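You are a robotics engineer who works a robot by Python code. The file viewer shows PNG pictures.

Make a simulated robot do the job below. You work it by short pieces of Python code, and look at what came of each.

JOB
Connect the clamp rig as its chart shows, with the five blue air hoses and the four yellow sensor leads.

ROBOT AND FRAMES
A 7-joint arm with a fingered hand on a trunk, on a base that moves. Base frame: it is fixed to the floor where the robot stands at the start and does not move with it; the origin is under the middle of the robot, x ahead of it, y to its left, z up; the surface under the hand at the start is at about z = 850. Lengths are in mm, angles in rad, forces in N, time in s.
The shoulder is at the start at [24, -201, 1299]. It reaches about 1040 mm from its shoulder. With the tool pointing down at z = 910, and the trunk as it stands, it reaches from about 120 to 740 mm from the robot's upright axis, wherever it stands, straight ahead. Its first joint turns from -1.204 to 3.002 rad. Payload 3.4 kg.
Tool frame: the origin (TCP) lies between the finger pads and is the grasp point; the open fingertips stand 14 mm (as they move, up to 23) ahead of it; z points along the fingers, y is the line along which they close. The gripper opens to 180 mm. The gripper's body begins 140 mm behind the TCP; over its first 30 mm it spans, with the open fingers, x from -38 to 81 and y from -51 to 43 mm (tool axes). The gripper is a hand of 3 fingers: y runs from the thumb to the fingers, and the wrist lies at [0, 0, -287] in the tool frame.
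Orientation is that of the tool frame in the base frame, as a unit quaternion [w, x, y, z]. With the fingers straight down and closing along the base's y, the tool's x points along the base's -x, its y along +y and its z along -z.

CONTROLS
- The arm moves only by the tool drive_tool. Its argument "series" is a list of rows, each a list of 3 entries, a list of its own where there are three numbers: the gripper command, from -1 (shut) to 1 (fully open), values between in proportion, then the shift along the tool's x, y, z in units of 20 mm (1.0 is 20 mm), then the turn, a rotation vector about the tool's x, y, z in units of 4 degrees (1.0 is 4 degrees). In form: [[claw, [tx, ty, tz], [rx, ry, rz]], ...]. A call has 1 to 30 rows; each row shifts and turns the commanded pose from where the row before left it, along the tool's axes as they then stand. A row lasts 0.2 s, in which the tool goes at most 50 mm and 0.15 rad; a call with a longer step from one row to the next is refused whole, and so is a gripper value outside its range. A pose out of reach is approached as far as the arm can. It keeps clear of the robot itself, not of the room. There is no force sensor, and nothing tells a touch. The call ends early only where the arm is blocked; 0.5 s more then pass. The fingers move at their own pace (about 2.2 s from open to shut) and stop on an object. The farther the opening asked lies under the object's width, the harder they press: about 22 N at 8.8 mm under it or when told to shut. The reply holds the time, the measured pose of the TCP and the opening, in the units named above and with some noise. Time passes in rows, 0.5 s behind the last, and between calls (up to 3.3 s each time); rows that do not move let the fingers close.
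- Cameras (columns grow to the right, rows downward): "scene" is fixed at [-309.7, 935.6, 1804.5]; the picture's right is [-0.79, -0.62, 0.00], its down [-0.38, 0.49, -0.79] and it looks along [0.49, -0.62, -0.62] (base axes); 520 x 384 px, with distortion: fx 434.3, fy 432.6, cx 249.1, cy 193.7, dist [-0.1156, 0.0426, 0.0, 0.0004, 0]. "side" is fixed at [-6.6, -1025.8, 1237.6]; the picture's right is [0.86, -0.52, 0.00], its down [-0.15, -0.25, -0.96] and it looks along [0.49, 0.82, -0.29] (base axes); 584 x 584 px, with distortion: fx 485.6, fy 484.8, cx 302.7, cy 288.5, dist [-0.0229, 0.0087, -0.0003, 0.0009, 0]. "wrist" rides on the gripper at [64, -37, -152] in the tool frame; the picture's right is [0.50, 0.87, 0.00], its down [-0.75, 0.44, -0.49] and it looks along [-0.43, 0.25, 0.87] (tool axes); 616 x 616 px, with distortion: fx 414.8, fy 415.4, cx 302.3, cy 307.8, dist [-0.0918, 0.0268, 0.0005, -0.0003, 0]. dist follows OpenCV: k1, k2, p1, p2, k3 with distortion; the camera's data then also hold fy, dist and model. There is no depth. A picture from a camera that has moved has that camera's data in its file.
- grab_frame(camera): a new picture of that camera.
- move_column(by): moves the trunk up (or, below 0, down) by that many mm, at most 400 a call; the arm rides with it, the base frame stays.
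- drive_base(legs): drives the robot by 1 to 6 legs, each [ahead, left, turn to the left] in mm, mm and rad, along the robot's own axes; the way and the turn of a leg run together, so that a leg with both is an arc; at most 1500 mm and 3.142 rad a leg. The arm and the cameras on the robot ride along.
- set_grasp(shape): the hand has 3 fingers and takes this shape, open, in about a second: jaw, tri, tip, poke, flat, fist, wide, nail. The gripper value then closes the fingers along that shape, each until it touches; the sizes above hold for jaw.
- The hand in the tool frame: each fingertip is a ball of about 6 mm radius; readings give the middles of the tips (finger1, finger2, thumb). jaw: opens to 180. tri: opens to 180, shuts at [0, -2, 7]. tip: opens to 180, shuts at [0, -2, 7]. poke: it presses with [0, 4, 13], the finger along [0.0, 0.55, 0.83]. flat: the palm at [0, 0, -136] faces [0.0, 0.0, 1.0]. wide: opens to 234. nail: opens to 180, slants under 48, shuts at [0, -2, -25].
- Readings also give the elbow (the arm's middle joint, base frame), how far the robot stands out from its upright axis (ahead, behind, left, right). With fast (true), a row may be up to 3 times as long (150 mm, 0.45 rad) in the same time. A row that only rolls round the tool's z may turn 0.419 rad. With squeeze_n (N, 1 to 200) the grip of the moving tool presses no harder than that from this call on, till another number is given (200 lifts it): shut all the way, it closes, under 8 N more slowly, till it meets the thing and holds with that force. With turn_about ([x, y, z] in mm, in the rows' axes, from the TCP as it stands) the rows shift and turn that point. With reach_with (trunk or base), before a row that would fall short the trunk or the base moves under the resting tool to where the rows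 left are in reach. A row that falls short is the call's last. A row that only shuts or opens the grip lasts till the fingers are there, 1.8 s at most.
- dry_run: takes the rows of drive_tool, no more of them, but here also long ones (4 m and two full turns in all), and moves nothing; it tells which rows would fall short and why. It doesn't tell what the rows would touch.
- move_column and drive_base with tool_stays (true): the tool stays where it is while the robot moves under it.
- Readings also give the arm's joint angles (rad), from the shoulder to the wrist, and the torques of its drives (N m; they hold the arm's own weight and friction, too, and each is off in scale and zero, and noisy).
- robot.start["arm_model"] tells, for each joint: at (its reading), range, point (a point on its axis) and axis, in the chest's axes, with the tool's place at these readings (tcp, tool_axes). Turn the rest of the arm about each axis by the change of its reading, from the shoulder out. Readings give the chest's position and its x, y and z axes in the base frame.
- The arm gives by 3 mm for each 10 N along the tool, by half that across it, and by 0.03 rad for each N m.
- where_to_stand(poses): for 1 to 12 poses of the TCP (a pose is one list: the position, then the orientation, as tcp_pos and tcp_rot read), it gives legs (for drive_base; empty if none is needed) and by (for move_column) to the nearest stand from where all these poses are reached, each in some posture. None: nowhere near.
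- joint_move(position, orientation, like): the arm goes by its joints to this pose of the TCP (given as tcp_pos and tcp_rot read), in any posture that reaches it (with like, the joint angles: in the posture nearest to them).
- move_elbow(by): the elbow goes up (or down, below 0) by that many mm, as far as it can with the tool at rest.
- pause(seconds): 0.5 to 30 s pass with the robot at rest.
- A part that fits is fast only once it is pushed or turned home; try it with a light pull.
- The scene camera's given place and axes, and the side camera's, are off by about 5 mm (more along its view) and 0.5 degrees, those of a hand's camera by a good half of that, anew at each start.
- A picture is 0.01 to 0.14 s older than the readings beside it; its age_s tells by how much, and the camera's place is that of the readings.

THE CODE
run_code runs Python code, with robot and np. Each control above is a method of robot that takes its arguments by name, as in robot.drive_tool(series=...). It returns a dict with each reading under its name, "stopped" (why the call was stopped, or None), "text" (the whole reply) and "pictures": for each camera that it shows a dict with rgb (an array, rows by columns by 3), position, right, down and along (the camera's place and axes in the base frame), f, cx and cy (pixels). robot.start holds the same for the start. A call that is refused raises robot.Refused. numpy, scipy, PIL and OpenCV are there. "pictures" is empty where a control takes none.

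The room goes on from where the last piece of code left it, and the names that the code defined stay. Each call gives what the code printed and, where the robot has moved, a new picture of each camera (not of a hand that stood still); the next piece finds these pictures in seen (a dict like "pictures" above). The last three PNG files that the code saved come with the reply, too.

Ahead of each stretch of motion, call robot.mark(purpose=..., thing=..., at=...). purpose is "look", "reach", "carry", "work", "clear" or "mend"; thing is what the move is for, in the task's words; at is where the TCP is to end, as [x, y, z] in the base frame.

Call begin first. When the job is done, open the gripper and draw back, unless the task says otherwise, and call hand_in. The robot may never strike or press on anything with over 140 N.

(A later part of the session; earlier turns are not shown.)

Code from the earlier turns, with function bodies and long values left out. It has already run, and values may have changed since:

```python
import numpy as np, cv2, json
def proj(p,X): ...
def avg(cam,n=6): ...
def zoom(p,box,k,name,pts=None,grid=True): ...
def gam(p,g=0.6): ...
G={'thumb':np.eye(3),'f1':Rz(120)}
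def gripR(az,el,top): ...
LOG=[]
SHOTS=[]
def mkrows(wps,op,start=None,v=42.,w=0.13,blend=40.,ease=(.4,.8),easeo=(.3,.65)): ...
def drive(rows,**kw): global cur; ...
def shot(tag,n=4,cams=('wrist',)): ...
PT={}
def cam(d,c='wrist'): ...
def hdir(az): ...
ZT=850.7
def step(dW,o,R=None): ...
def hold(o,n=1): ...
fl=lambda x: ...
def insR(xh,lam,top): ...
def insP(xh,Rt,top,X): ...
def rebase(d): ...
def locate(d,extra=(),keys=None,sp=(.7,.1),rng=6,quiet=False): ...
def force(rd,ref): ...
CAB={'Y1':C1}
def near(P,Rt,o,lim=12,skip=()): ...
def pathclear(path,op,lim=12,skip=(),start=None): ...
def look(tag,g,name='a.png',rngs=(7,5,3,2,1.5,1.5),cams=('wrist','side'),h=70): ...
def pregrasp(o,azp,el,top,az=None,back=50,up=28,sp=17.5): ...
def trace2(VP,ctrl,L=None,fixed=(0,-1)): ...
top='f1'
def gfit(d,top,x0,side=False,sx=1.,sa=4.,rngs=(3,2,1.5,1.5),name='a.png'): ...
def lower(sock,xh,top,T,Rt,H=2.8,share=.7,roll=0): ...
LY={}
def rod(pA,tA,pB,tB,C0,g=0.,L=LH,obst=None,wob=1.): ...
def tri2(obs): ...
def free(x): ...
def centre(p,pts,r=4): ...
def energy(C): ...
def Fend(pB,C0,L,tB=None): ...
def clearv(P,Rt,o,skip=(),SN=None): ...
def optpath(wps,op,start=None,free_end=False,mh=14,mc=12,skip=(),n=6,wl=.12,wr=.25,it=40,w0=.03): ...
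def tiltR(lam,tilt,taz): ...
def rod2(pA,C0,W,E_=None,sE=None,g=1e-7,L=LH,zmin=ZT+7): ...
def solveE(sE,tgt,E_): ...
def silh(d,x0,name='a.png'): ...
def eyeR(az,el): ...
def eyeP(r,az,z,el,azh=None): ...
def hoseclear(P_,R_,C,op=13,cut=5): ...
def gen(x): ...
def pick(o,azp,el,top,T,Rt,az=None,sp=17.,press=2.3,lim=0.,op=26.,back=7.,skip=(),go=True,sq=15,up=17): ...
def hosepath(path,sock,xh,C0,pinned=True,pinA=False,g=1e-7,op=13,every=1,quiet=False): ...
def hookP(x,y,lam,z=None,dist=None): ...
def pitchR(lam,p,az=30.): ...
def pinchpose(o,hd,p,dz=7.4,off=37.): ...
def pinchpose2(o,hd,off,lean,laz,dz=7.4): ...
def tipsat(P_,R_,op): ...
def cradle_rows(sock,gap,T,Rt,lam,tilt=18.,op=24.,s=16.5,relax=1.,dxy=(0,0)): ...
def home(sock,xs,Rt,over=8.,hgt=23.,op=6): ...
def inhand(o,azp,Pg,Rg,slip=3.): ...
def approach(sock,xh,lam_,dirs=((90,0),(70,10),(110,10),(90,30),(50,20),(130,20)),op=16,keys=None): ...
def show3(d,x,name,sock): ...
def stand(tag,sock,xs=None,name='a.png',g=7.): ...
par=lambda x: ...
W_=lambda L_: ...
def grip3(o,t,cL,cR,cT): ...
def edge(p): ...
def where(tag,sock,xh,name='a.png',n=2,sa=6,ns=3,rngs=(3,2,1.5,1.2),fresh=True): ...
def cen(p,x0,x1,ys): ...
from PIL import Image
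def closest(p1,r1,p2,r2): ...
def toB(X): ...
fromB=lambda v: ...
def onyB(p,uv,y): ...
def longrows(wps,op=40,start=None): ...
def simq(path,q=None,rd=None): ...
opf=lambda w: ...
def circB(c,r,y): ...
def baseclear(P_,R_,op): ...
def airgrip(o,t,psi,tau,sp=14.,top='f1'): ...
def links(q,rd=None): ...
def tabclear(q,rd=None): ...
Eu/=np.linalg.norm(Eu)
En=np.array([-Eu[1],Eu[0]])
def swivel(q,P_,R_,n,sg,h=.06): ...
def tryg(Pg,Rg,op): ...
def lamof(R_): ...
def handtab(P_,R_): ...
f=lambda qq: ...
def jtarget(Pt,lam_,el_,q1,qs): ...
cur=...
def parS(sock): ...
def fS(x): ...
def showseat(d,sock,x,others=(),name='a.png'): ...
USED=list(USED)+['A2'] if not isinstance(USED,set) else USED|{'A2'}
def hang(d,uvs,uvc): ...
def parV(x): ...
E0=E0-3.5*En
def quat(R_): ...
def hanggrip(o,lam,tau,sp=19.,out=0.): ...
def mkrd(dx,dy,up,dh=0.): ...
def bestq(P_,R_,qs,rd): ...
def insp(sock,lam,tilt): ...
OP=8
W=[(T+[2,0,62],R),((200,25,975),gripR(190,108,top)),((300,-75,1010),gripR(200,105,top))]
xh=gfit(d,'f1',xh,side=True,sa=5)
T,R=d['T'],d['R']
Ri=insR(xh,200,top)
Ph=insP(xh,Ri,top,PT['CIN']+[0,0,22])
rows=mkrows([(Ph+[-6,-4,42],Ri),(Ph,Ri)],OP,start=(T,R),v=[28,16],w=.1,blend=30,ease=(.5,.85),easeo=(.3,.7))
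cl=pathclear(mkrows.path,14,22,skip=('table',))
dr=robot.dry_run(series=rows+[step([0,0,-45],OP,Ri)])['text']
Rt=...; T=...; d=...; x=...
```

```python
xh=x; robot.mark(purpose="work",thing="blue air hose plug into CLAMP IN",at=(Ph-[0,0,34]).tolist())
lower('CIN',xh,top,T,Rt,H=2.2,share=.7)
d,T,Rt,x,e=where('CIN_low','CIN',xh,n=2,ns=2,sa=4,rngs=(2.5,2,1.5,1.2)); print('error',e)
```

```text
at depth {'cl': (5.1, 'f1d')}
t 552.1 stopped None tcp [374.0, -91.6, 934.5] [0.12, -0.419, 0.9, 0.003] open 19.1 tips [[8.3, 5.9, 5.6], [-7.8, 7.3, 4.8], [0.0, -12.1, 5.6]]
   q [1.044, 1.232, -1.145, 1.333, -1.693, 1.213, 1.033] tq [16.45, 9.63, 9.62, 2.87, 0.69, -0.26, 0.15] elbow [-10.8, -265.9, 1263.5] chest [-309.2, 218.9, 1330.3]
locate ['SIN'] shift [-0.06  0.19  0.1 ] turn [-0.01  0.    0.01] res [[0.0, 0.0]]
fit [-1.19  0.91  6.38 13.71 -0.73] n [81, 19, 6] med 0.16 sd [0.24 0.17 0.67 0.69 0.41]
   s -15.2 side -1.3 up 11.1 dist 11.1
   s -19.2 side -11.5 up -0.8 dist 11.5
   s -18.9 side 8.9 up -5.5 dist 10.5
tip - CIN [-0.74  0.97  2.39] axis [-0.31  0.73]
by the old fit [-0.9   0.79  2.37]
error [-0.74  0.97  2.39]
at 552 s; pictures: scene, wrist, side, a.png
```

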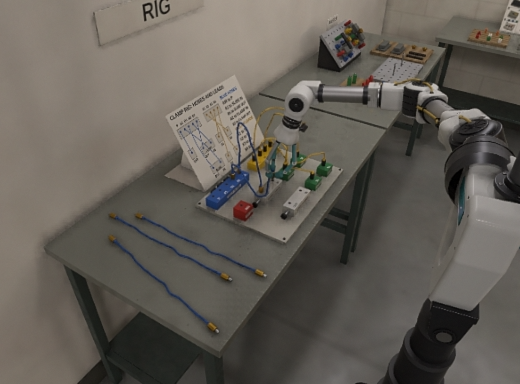

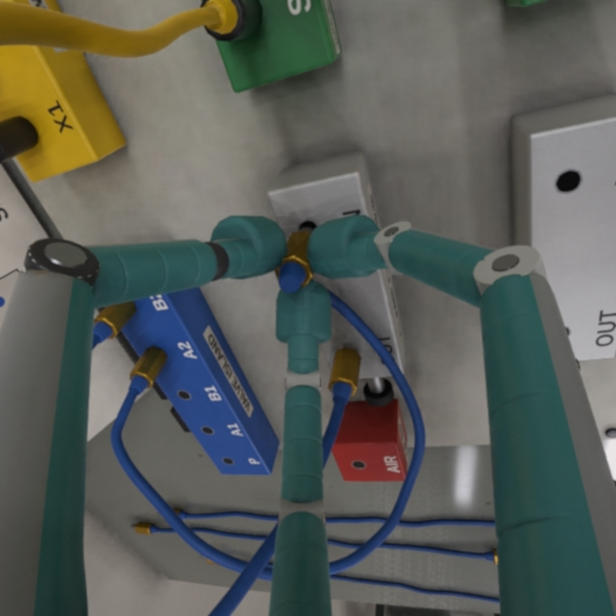

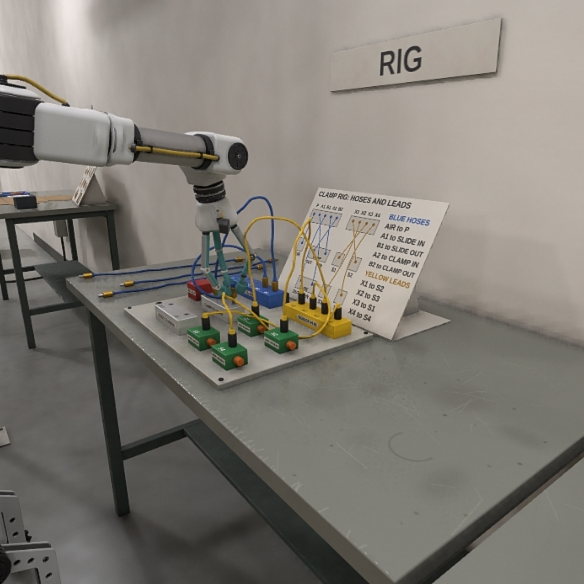

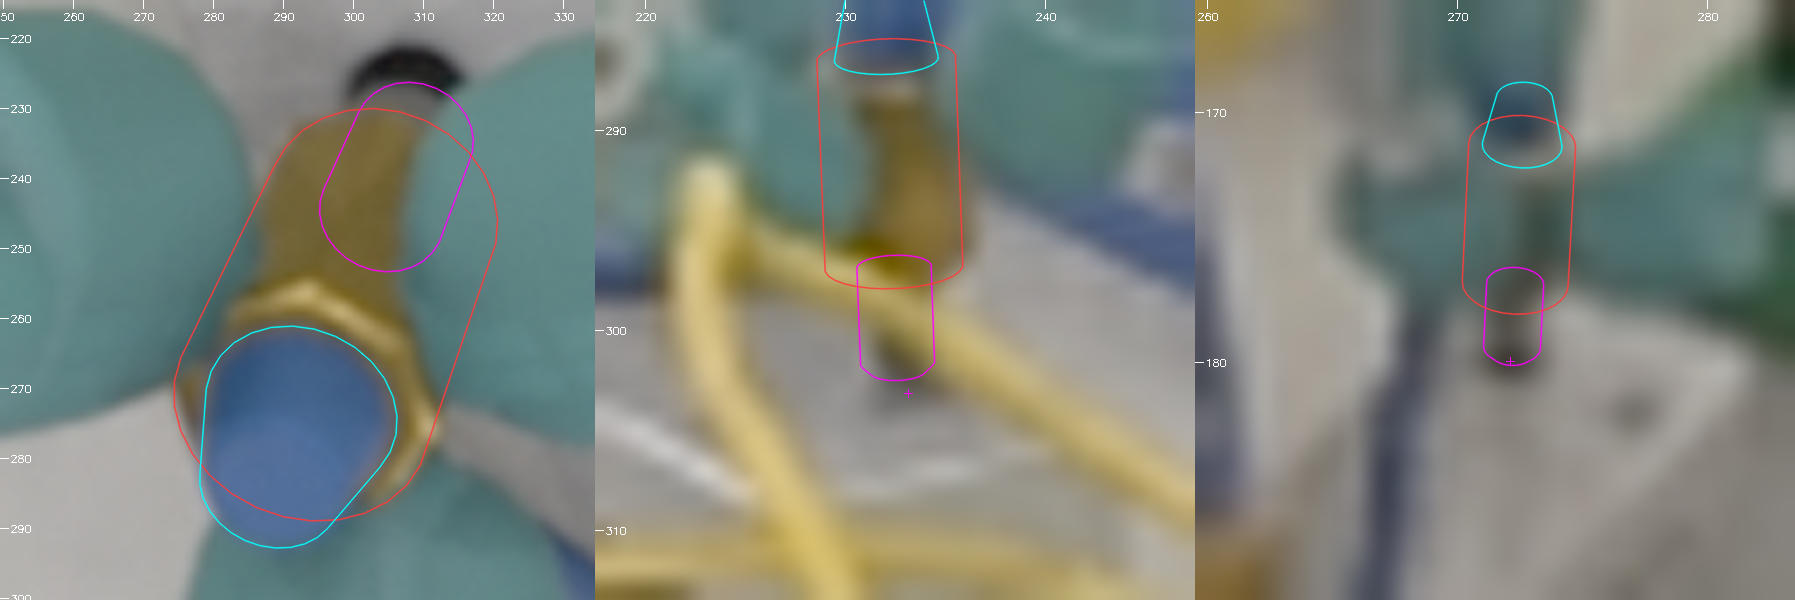

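```python
xh=x; ref=dict(cur); c_=hdir(20)
drive([step([.7,-.9,-.8],OP,Rt),step([0,0,-2.],OP,Rt),step([0,0,-2.2],OP,Rt),step([0,0,-2.],OP,Rt)],squeeze_n=22); F=force(cur,ref); print('F',F)
if F[2]<7:
    drive([step([0,0,-2.],OP,Rt),step(c_*.3+[0,0,-3],OP,Rt),step(c_*.4+[0,0,-3.5],OP,Rt),step(c_*.4+[0,0,-3.5],OP,Rt),step([0,0,-2.5],OP,Rt)]); print('F',force(cur,ref))
d=rebase(shot('CIN_home',4,('wrist','side'))); T,Rt,pc=locate(d,keys=['SIN']); print(T+np.array(cur['fingertips'])@Rt.T-PT['CIN']); showseat(d,'CIN',[0]*5)
```

```text
t 553.2 stopped None tcp [373.5, -92.3, 929.2] [0.119, -0.419, 0.9, 0.003] open 18.6 tips [[8.4, 5.8, 4.7], [-7.8, 7.3, 4.8], [0.0, -12.1, 5.6]]
   q [1.037, 1.227, -1.147, 1.326, -1.695, 1.206, 1.03] tq [14.82, 8.69, 9.35, 2.59, 0.61, -0.78, 0.09] elbow [-13.2, -267.7, 1260.0] chest [-309.1, 219.1, 1330.3]
F [-2.3  -1.04  3.27]
t 554.6 stopped None tcp [374.1, -91.6, 918.1] [0.119, -0.419, 0.9, 0.002] open 19.3 tips [[7.9, 6.5, 5.0], [-7.9, 5.8, 5.0], [0.0, -12.1, 5.6]]
   q [1.023, 1.215, -1.15, 1.306, -1.696, 1.185, 1.021] tq [11.13, 6.63, 6.1, 2.33, 0.16, -1.14, 0.1] elbow [-8.1, -262.5, 1257.7] chest [-311.0, 220.5, 1330.5]
F [-5.3  -2.56 12.29]
locate ['SIN'] shift [-0.01  0.19  0.09] turn [-0.01  0.    0.01] res [[0.0, 0.0]]
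[[-11.3   -0.87  15.21]
 [ -0.98  10.59  18.73]
 [  7.78  -6.91  18.13]]
at 555 s; pictures: scene, wrist, side, a.png
```

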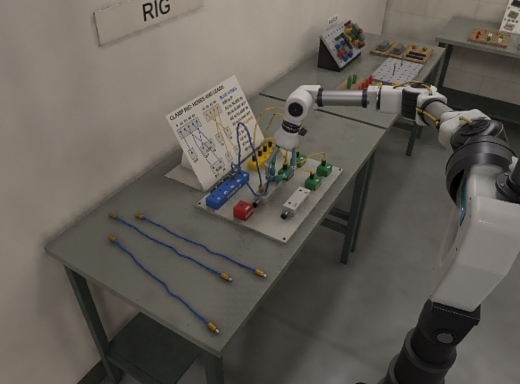

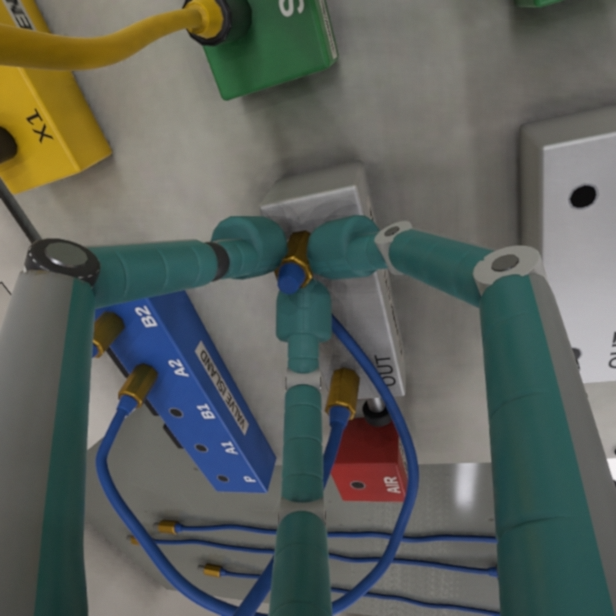

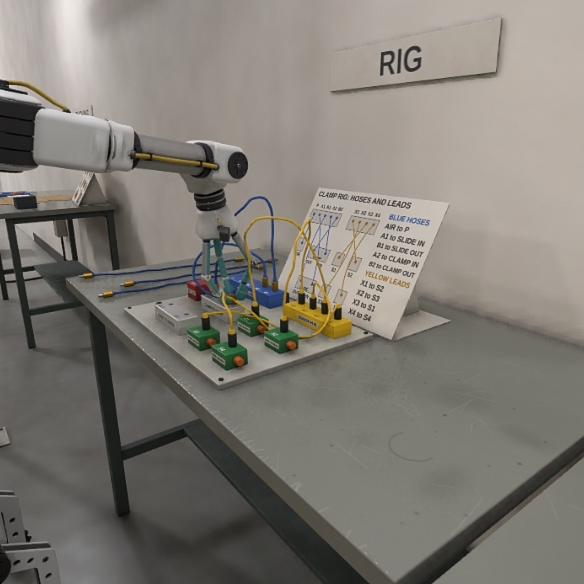

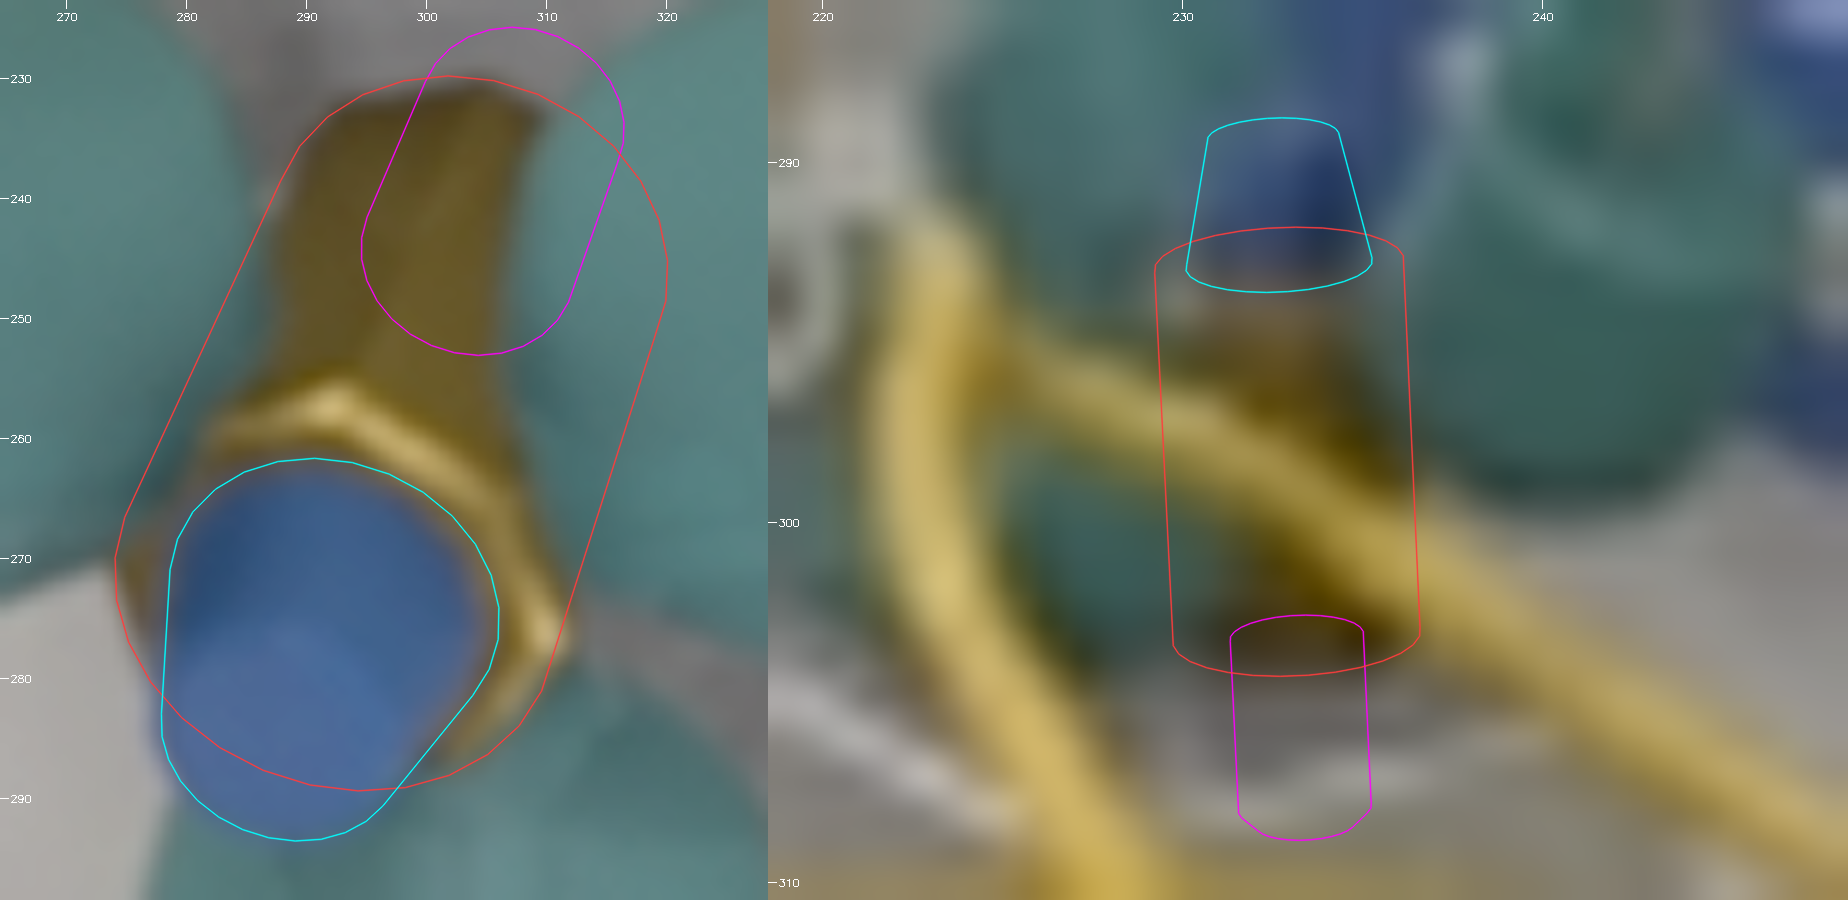

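```python
print([(s['tag'],s['rd']['time_s']) for s in SHOTS if 330<s['rd']['time_s']<460])
for l in LOG:
    if 345<l['time_s']<458:
        C=np.array(l['fingertips'])@G[top]; print(l['time_s'],np.round(l['tcp_pos']).astype(int),l['opening'],'f1',C[0].round(1),'f2',C[1].round(1),'th',C[2].round(1),'sep %.1f'%np.linalg.norm(C[1]-C[2]))
```

```text
[('H1f_pre2', 332.3), ('H1f_grip2', 335.4), ('H1f_mid', 337.6), ('H1f_mid2', 337.6), ('B2_hover2', 342.2), ('B2_near', 343.4), ('B2_home', 345.4), ('B2_lost', 345.4), ('H1_up', 349.0), ('H1_hook', 351.7), ('resume', 351.7), ('H1_north', 357.4), ('H1_east', 363.6), ('H1_over', 368.0), ('H1_pinch2', 371.5), ('H1_out2', 373.7), ('H1_pre3', 378.1), ('H1_back', 378.1), ('H1_pinch3', 383.3), ('H1_pre4', 389.6), ('H1_down4', 391.4), ('H1_grip4', 392.9), ('B2_hover3', 399.0), ('B2_low3', 400.2), ('B2_l1', 401.0), ('B2_l2', 401.8), ('B2_l3', 402.9), ('B2_cr', 404.8), ('B2_cr2', 405.9), ('B2_cr3', 407.4), ('B2_cr4', 409.8), ('B2_home', 411.4), ('B2_arch', 411.4), ('H2f_pre', 417.5), ('H2f_grip', 420.9), ('A2_hover', 426.7), ('A2_low', 428.8), ('A2_l2', 429.8), ('A2_st', 432.7), ('H2_out', 432.7), ('H2f_pre2', 437.0), ('H2f_down2', 438.5), ('H2f_grip2', 440.5), ('A2_hover2', 444.9), ('A2_hover3', 444.9), ('A2_hover4', 444.9), ('A2_low2', 454.3), ('A2_l3', 455.8), ('A2_l4', 457.5), ('H2_fell', 457.5), ('H2_fell2', 457.5)]
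345.4 [507 -50 912] 6.0 f1 [-1.1 -8.   7.6] f2 [6.9 4.6 6.8] th [-6.5  3.9  6.4] sep 13.5
349.0 [510 -12 949] 32.6 f1 [  0.3 -22.7   6.5] f2 [20.6 11.8  7.4] th [-19.4  11.6   7.8] sep 39.9
351.7 [ 487  -23 1033] 15.4 f1 [ -0.6 -13.9   6.9] f2 [13.6  7.8  7.4] th [-10.5   6.    7.3] sep 24.2
357.4 [460 192 967] 4.5 f1 [ 0.2 -7.9  6.3] f2 [7.7 4.  6.2] th [-6.9  4.   7.7] sep 14.7
363.6 [575 177 971] 31.3 f1 [ -0.8 -21.2   7.6] f2 [19.1 11.8  7.8] th [-17.8   9.4   7.2] sep 36.9
368.0 [609 183 964] 61.3 f1 [ -0.3 -36.7   7.2] f2 [33.3 18.2  6.9] th [-31.8  18.8   7.1] sep 65.2
371.5 [602 202 866] 21.9 f1 [ 1.  -9.7  4.6] f2 [11.8  5.3  6. ] th [-14.8   8.5   5.7] sep 26.8
373.7 [700 185 865] 21.9 f1 [ -1.4 -10.    4.8] f2 [10.3  5.9  5.3] th [-14.4   8.5   6.9] sep 24.9
378.1 [660 170 922] 36.3 f1 [ -0.2 -24.7   7.7] f2 [22.3 11.7  8.2] th [-21.6  12.4   7.5] sep 43.8
383.3 [612 126 866] 19.3 f1 [ 0.6 -9.7  5.4] f2 [9.6 4.2 5.1] th [-14.6   8.9   7.8] sep 24.8
385.8 [601 189 866] 17.8 f1 [ 3.1 -7.2  6.4] f2 [9.3 3.9 6.2] th [-14.6   8.9   7.8] sep 24.5
389.6 [574 189 916] 37.3 f1 [ -0.1 -24.3   6.8] f2 [20.4 12.3  6.9] th [-20.6  12.    7. ] sep 41.0
391.4 [601 193 869] 26.3 f1 [  0.8 -20.3   7.4] f2 [16.4  8.8  7.3] th [-15.    9.1   6.9] sep 31.4
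392.9 [600 192 867] 18.7 f1 [ 0.4 -7.7  3.8] f2 [11.7  4.8  6.2] th [-10.2   6.6   5.5] sep 21.9
394.3 [606 191 884] 18.6 f1 [-0.1 -5.4  3.8] f2 [11.1  5.4  6.2] th [-12.    6.9   6.8] sep 23.2
399.0 [508 -60 953] 18.5 f1 [-1.  -6.2  4.7] f2 [11.4  6.7  5.5] th [-12.    6.9   6.8] sep 23.5
400.2 [504 -62 932] 18.5 f1 [-1.  -6.2  4.7] f2 [11.4  6.7  5.5] th [-12.    6.9   6.8] sep 23.5
401.0 [503 -61 930] 18.5 f1 [-1.  -6.2  4.7] f2 [11.4  6.7  5.5] th [-12.    6.9   6.8] sep 23.5
401.8 [503 -61 926] 18.5 f1 [-1.  -6.2  4.7] f2 [11.4  6.7  5.5] th [-12.    6.9   6.8] sep 23.5
402.9 [504 -61 923] 20.6 f1 [-0.7 -4.6  3.1] f2 [11.1  6.9  4.8] th [-11.3   6.4   4.6] sep 22.4
404.8 [499 -55 926] 26.5 f1 [ 0.  -9.1  3.5] f2 [12.5  7.2  5.6] th [-13.4   7.5   5.8] sep 25.9
405.9 [500 -56 925] 21.6 f1 [-0.5 -6.4  3.5] f2 [10.8  4.1  5. ] th [-11.3   6.4   4. ] sep 22.2
407.4 [498 -55 925] 37.3 f1 [ -0.3 -25.1   6.8] f2 [21.6 13.4  6. ] th [-21.7  12.8   6.9] sep 43.3
409.8 [499 -54 926] 12.3 f1 [  0.7 -13.    6.7] f2 [9.9 4.9 6.7] th [-9.2  5.7  6.5] sep 19.1
411.4 [500 -52 918] 13.5 f1 [  0.8 -13.6   5.2] f2 [8.7 5.6 5.7] th [-9.2  5.7  6.5] sep 17.9
413.4 [522 -65 958] 37.2 f1 [ -0.1 -24.2   6.5] f2 [21.9 11.   6.5] th [-21.2  12.3   7.4] sep 43.1
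417.5 [660 248 917] 36.6 f1 [ -0.1 -24.2   6.5] f2 [21.9 11.   6.5] th [-21.2  12.3   7.4] sep 43.1
420.9 [694 263 867] 16.3 f1 [-0.5 -6.1  4.8] f2 [12.3  5.6  6. ] th [-9.5  5.9  5.9] sep 21.8
423.7 [612 165 957] 15.9 f1 [ 0.3 -4.   3.1] f2 [12.3  6.4  6.5] th [-11.3   6.3   6.2] sep 23.5
426.7 [500 -17 949] 14.1 f1 [-0.1 -4.3  4.7] f2 [12.   4.7  7.2] th [-9.2  5.3  6.1] sep 21.2
428.8 [502 -20 931] 14.0 f1 [-0.1 -3.9  4.1] f2 [13.5  5.5  6.9] th [-9.2  5.3  6.1] sep 22.7
429.8 [502 -19 926] 14.1 f1 [-0.1 -3.9  4.1] f2 [12.5  4.7  6.2] th [-9.2  5.3  6.1] sep 21.7
432.7 [502 -20 922] 33.7 f1 [  0.2 -21.8   7.4] f2 [20.2 11.9  6.8] th [-19.   11.1   7.4] sep 39.2
437.0 [434  22 944] 32.2 f1 [  0.2 -21.8   7.4] f2 [19.2 10.4  8.7] th [-19.   11.1   7.4] sep 38.2
438.5 [464   7 912] 24.9 f1 [ -0.8 -19.6   8. ] f2 [15.6  9.5  7.2] th [-17.3   9.8   7.7] sep 33.0
440.5 [460   6 910] 17.3 f1 [  0.6 -10.    5.9] f2 [10.2  6.9  6.8] th [-10.5   6.4   6.9] sep 20.7
444.9 [500 -16 948] 17.0 f1 [-3.2 -9.5  4. ] f2 [11.9  4.7  7.1] th [-9.7  6.   4.9] sep 21.8
454.3 [497 -16 936] 13.6 f1 [-7.4 -3.8  3.3] f2 [12.8 -3.5  5.2] th [-8.8  5.6  5. ] sep 23.4
455.8 [499 -18 930] 13.9 f1 [-7.4 -3.8  3.3] f2 [12.8 -3.5  5.2] th [-8.8  5.6  5. ] sep 23.4
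457.5 [499 -17 925] 8.4 f1 [-6.7 -3.3  3.6] f2 [ 2.4 -8.   2.9] th [-6.2  4.5  5.6] sep 15.4
at 555 s; pictures: none, as the robot has not moved
```

```python
USED=list(USED)+['CIN'] if not isinstance(USED,set) else USED|{'CIN'}
print(LY)
o3,_=fl(LY['H3n']); az3=LY['H3n'][2]
Ppre,Rg,Pg=pregrasp(o3,az3,50,top,back=42,up=18,sp=15)
T0_=T+[0,0,3.5]
W=[(T0_+[-8,-2,45],Rt),((295,-55,1030),gripR(198,98,top)),((235,130,1025),gripR(190,72,top)),(Ppre,Rg)]
rows=mkrows(W,30,start=(T0_,Rt),v=[22,42,46,40],w=.145,blend=[20,70,70],ease=(.6,)); cl=pathclear(mkrows.path,30,20,skip=('table',)); print(len(rows),cl,Ppre)
rows=[step([-.5,0,3.5],OP,Rt),step([-.5,0,3.5],OP,Rt),step([0,0,-1.],OP,Rt),step([0,0,0],30,Rt)]+rows
dr=robot.dry_run(series=rows+longrows([(Pg,Rg),(Pg+[-95,-8,-10],Rg)],30,start=(Ppre,Rg)))['text']; print(dr)
if 'every row is in reach' in dr and all(v[0]>3 or v[2]<2 for k,v in cl.items()):
    robot.mark(purpose="clear",thing="blue air hose plug at CLAMP IN",at=(T0_+[-8,-2,45]).tolist()); drive(rows[:7])
    robot.mark(purpose="reach",thing="near plug of the third blue air hose",at=Pg.tolist()); drive(rows[7:]+hold(30,1))
```

```text
{'H2n': array([224.82, 213.9 , 186.07]), 'H3n': array([160.29, 251.14, 184.95]), 'H3f': array([645.85, 304.99,   6.87]), 'H4n': array([228.2 , 324.92, 183.32]), 'H4f': array([715.3 , 359.07,   4.  ]), 'H5n': array([143.22, 477.15, 171.51]), 'H5f': array([630.6 , 430.18,  -5.  ])}
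15 {'cl': (11.8, 'f1d', 0), 'plugCIN': (5.6, 'thd', 0)} [200.98 254.66 916.34]
every row is in reach
fingertips at the last pose, as now bent (base frame): [[69.0, 245.0, 854.0], [79.0, 254.0, 845.0], [82.0, 235.0, 844.0]]
t 557.1 stopped None tcp [353.8, -87.0, 971.5] [0.112, -0.416, 0.902, 0.001] open 30.4 tips [[19.1, 11.0, 7.0], [-19.0, 10.9, 6.7], [0.5, -21.5, 7.8]]
   q [1.08, 1.278, -1.117, 1.438, -1.703, 1.302, 1.105] tq [15.51, 9.28, 10.31, 1.74, 0.8, -0.21, 0.11] elbow [-20.4, -276.7, 1272.4] chest [-310.3, 218.7, 1330.1]
t 560.3 stopped None tcp [201.4, 254.6, 910.8] [-0.335, -0.282, 0.896, 0.073] open 30.4 tips [[19.1, 11.0, 7.0], [-19.0, 10.9, 6.7], [0.5, -21.5, 7.8]]
   q [1.236, 0.342, -1.487, 0.726, -1.389, 1.899, 1.637] tq [25.75, 1.05, 7.15, 2.44, 0.97, 0.43, 0.07] elbow [123.8, 38.4, 1209.4] chest [-308.2, 223.2, 1331.0]
at 560 s; pictures: scene, wrist, side
```

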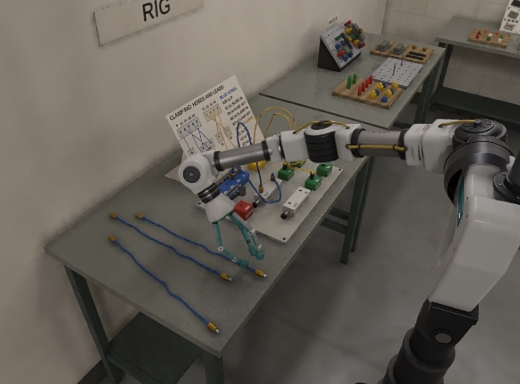

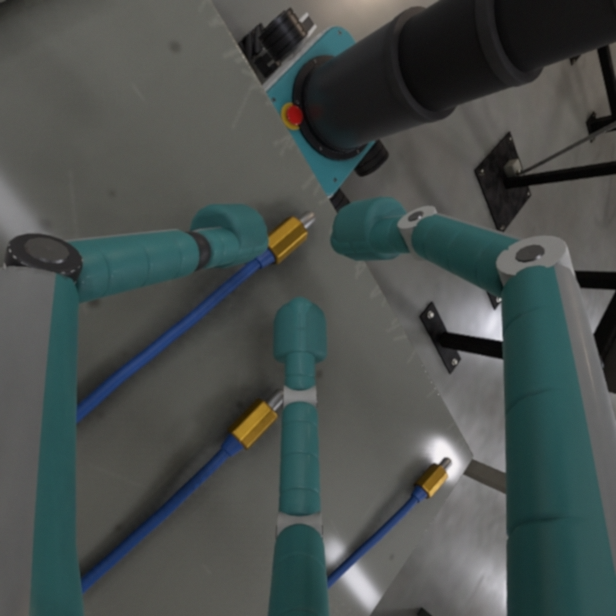

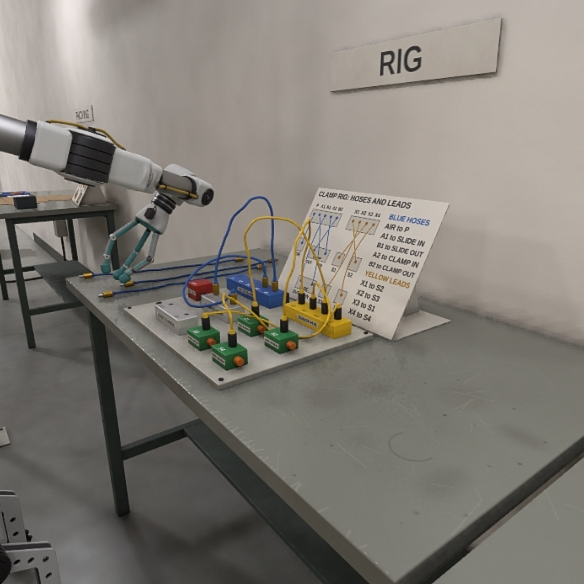

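```python
d,T,Rt,o3,az3=look('H3n_pre',LY['H3n'],cams=('wrist','side','scene'),h=90); print(o3,az3)
pw=d['pc']; ps,pc_=cam(d,'side'),cam(d,'scene')
EP=np.array([[*(E0+Eu*s),ZT] for s in range(-40,400,20)])
zoom(gam(pw,.7),(200,0,500,480),3,'b.png',proj(pw,EP))
Image.fromarray(np.hstack([zoom(gam(ps,.8),(170,190,300,320),7,None),zoom(gam(pc_,.65),(205,105,335,235),7,None)])).save('c.png')
```

```text
fit [159.82 255.04 181.7 ] n [105] med 0.20 sd [0.13 0.17 0.57]
[159.82 255.04 858.22] 181.69878876699016
at 560 s; pictures: a.png, b.png, c.png
```

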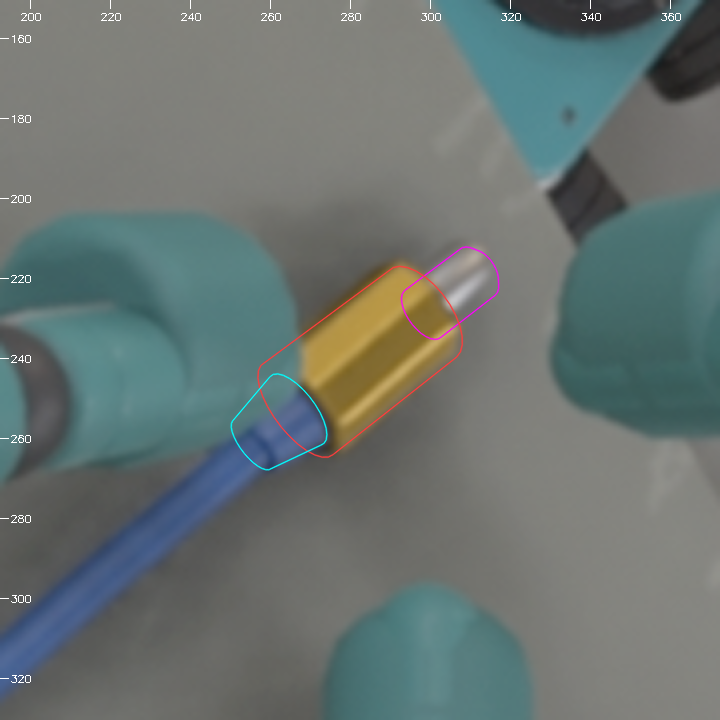

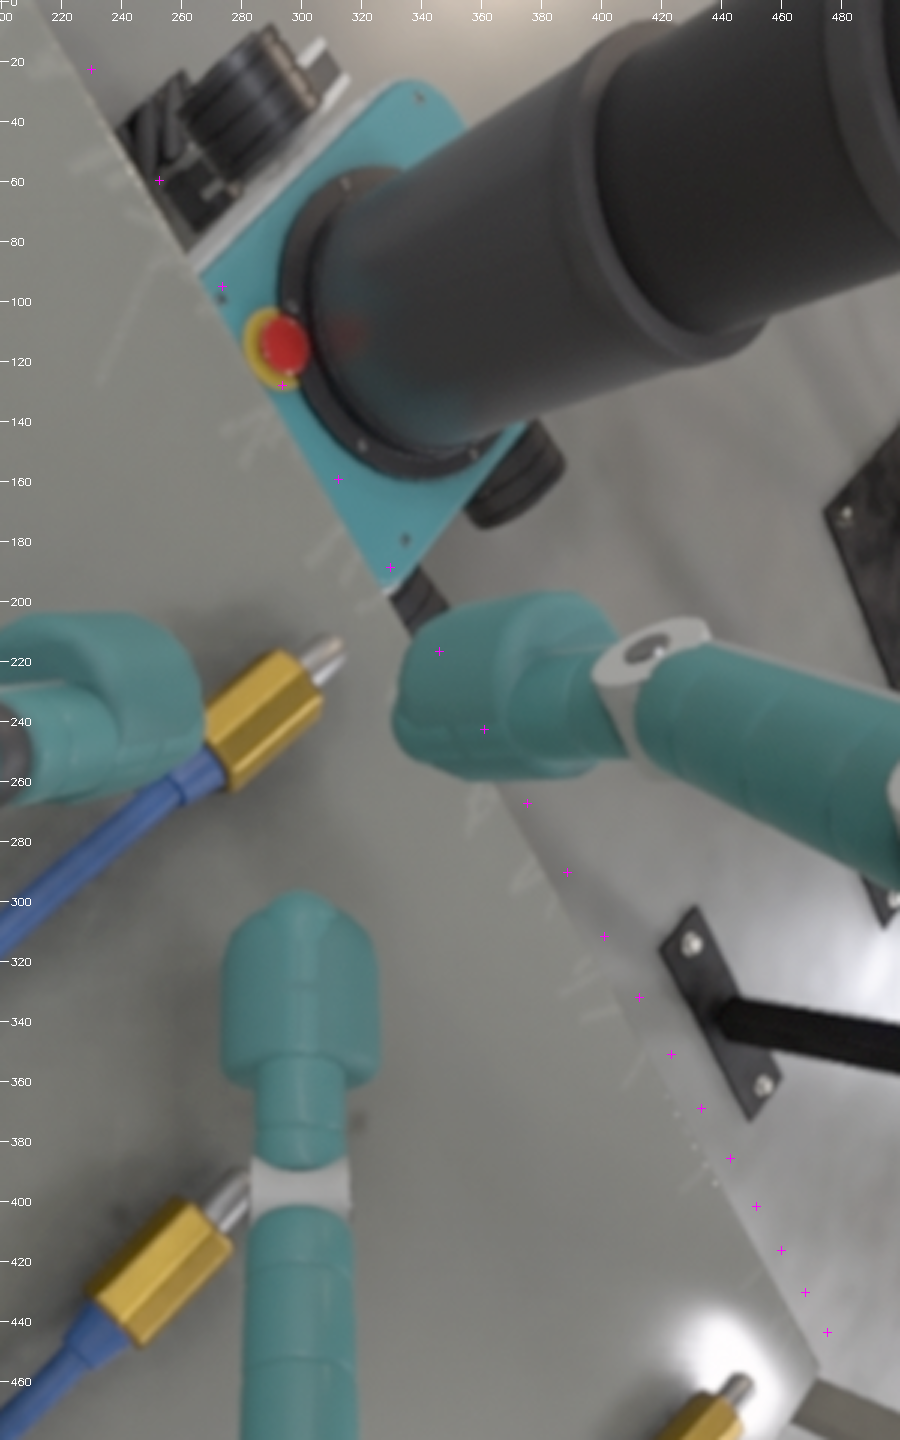

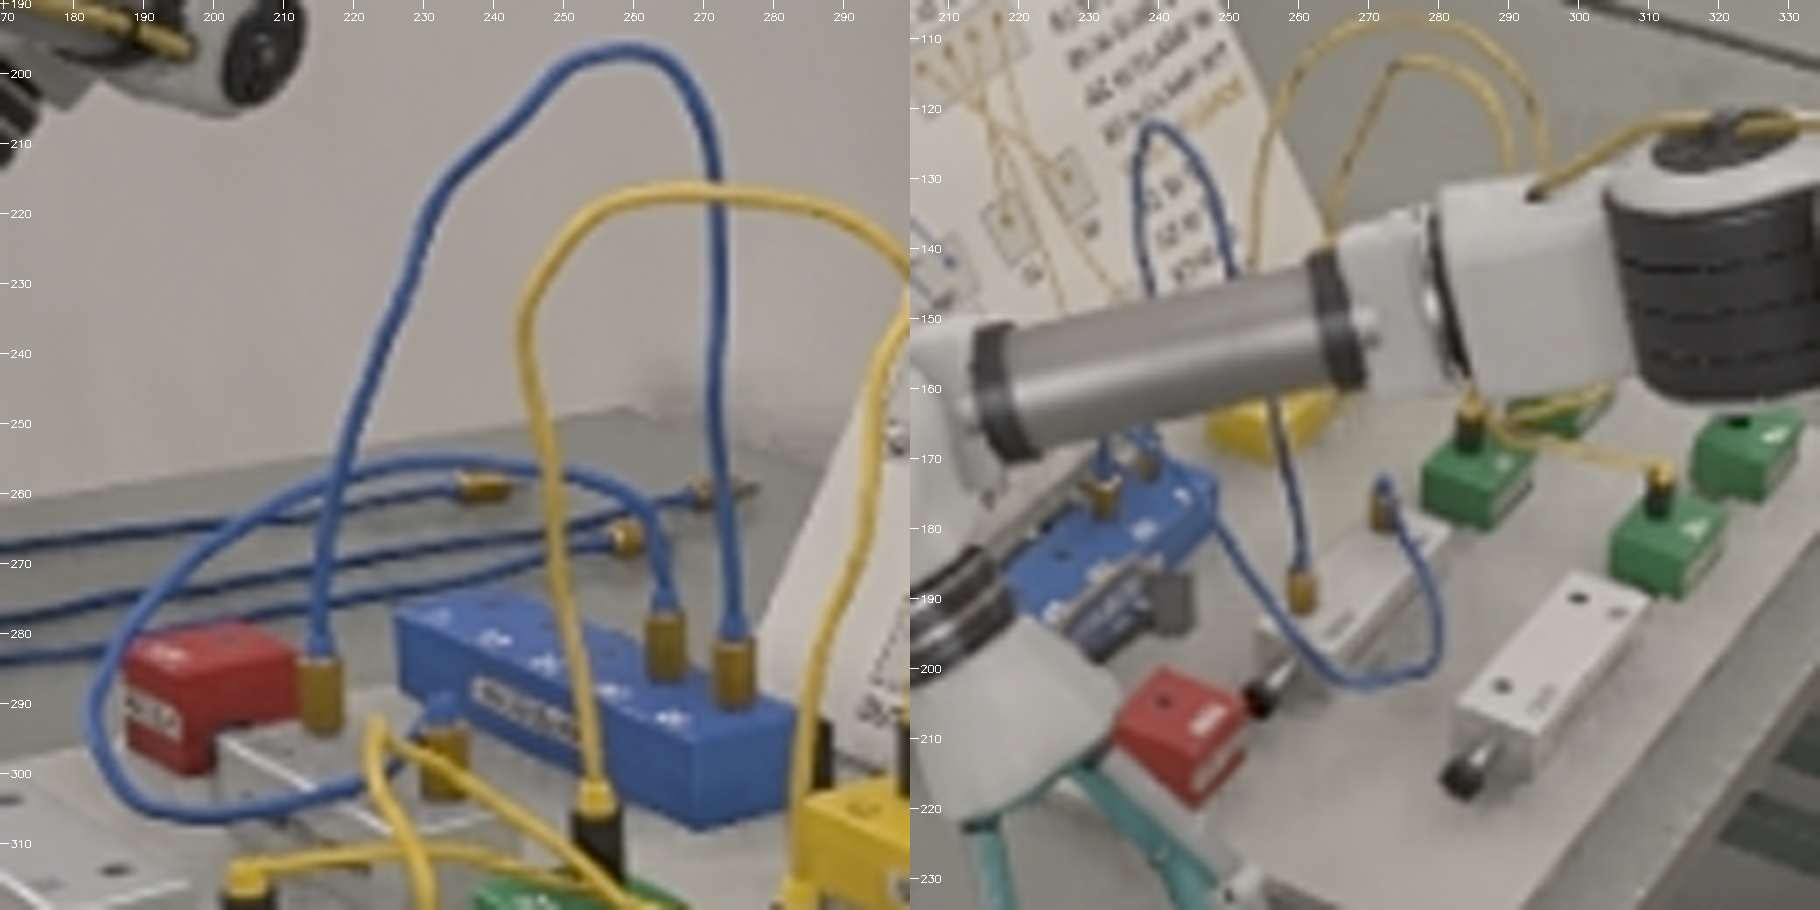

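```python
S_=[(264,270),(260,262),(250,257.5),(232,255.5),(216,258.5),(200,266),(188,278),(183,291),(186,301),(197,306),(212,304),(224,299)]
C_=[(232,169),(248,179),(255,190),(262,199.5),(269,202.5),(277,200.5),(280,195),(279,186),(275,178)]
CAB['H2']=trace2([(ps,S_),(pc_,C_)],[PT['A2']+[0,0,31.6],(475,-8,965),(425,5,978),(365,15,965),(315,15,935),(295,-10,905),(320,-50,900),(350,-75,910),PT['CIN']+[0,0,31.6]],L=425); print(CAB['H2'][::12].round())
for k in('H3',): CAB.pop(k,None)
E0=E0+2*En
res=pick(o3,az3,50,top,T,Rt,sp=15,press=2.,skip=('H3n',),go=False)
```

```text
length 429.0 cost 21
[[493. -14. 928.]
 [476.   0. 962.]
 [439.  17. 974.]
 [397.  31. 971.]
 [358.  43. 956.]
 [325.  48. 930.]
 [302.  24. 904.]
 [299. -17. 891.]
 [317. -56. 891.]
 [348. -83. 903.]]
grasp [173.66 255.45 866.17] {'H2n': (2.9, 'thm', 5)}
NOT RUN every row is in reach
fingertips at the last pose, as now bent (base frame): [[154.0, 255.0, 875.0], [178.0, 275.0, 854.0], [179.0, 237.0, 854.0]]
at 560 s; pictures: scene, wrist, side
```

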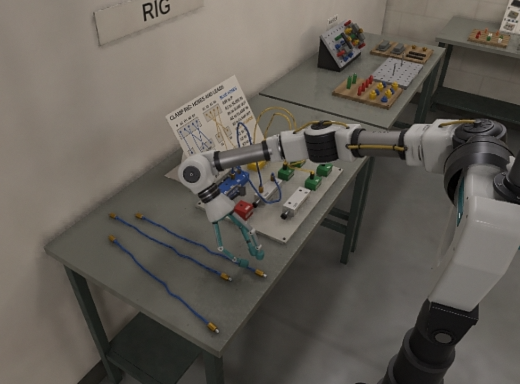

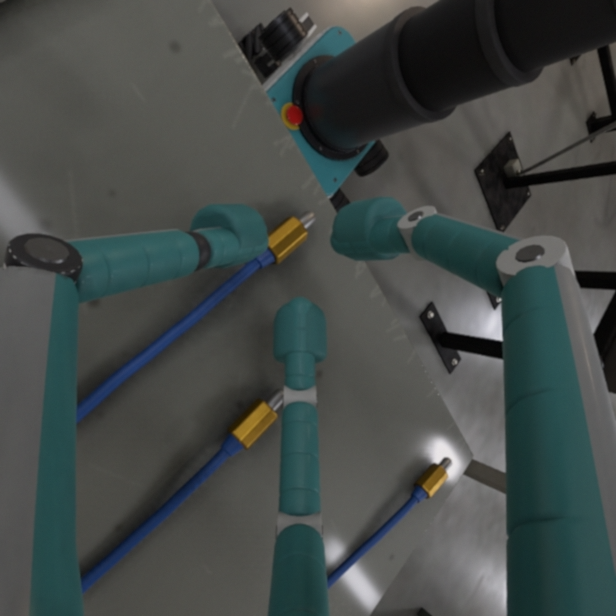

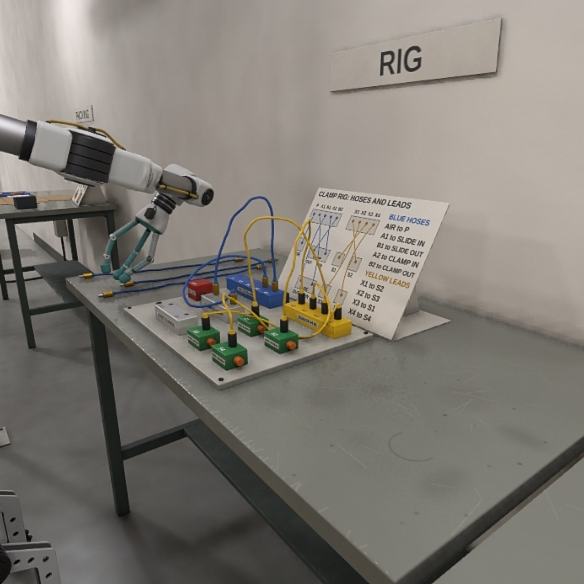

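```python
LY.pop('H2n',None); OP=10
res=pick(o3,az3,50,top,T,Rt,sp=17,press=2.,skip=('H3n',),sq=10)
if res is not None:
    Pg,Rg=res; pk=avg('wrist',1)[0]; Image.fromarray(pk['rgb'][190:330,230:370]).resize((700,700),Image.BICUBIC).save('b.png')
    robot.mark(purpose="carry",thing="near plug of the third blue air hose, to overhang the table's edge",at=(Pg+87*hdir(az3)).tolist())
    u=hdir(az3+2); rows=[step(u*a+[0,0,z],OP,Rg) for a,z in[(2,4),(12,1),(22,0),(24,0),(18,-2),(9,-4)]]
    drive(rows+[step([0,0,-2],28,Rg)]+hold(28,1))
    d=rebase(shot('H3n_over',3,('wrist','side','scene')))
    Image.fromarray(np.hstack([zoom(gam(d['wrist'],.7),(220,170,380,330),5,None),zoom(gam(d['side'],.7),(55,270,105,320),16,None)])).save('a.png')
```

```text
grasp [175.66 255.51 866.17] {}
t 563.1 stopped None tcp [176.5, 255.8, 867.8] [-0.335, -0.259, 0.902, 0.083] open 19.4 tips [[10.5, 6.2, 6.0], [-9.9, 6.6, 6.2], [0.1, -13.4, 6.0]]
   q [1.155, 0.372, -1.48, 0.78, -1.384, 1.813, 1.695] tq [23.7, 1.44, 5.76, 2.41, 0.07, -0.58, 0.09] elbow [111.8, 22.4, 1183.1] chest [-309.2, 222.9, 1330.7]
tips [870.77 859.31 858.57] [[  0.12 -12.19   6.  ]
 [ 10.67   5.27   6.2 ]
 [-11.65   6.61   6.  ]]
t 565.3 stopped None tcp [90.1, 249.7, 863.1] [-0.334, -0.258, 0.903, 0.083] open 29.3 tips [[14.7, 7.2, 5.8], [-15.8, 10.0, 7.1], [0.1, -18.9, 6.1]]
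   q [1.072, 0.531, -1.466, 1.206, -1.377, 1.71, 1.946] tq [22.2, 2.28, 8.41, 3.9, 0.94, 0.23, 0.11] elbow [98.6, -42.6, 1165.1] chest [-308.8, 222.7, 1330.7]
at 565 s; pictures: scene, wrist, side, b.png, a.png
```

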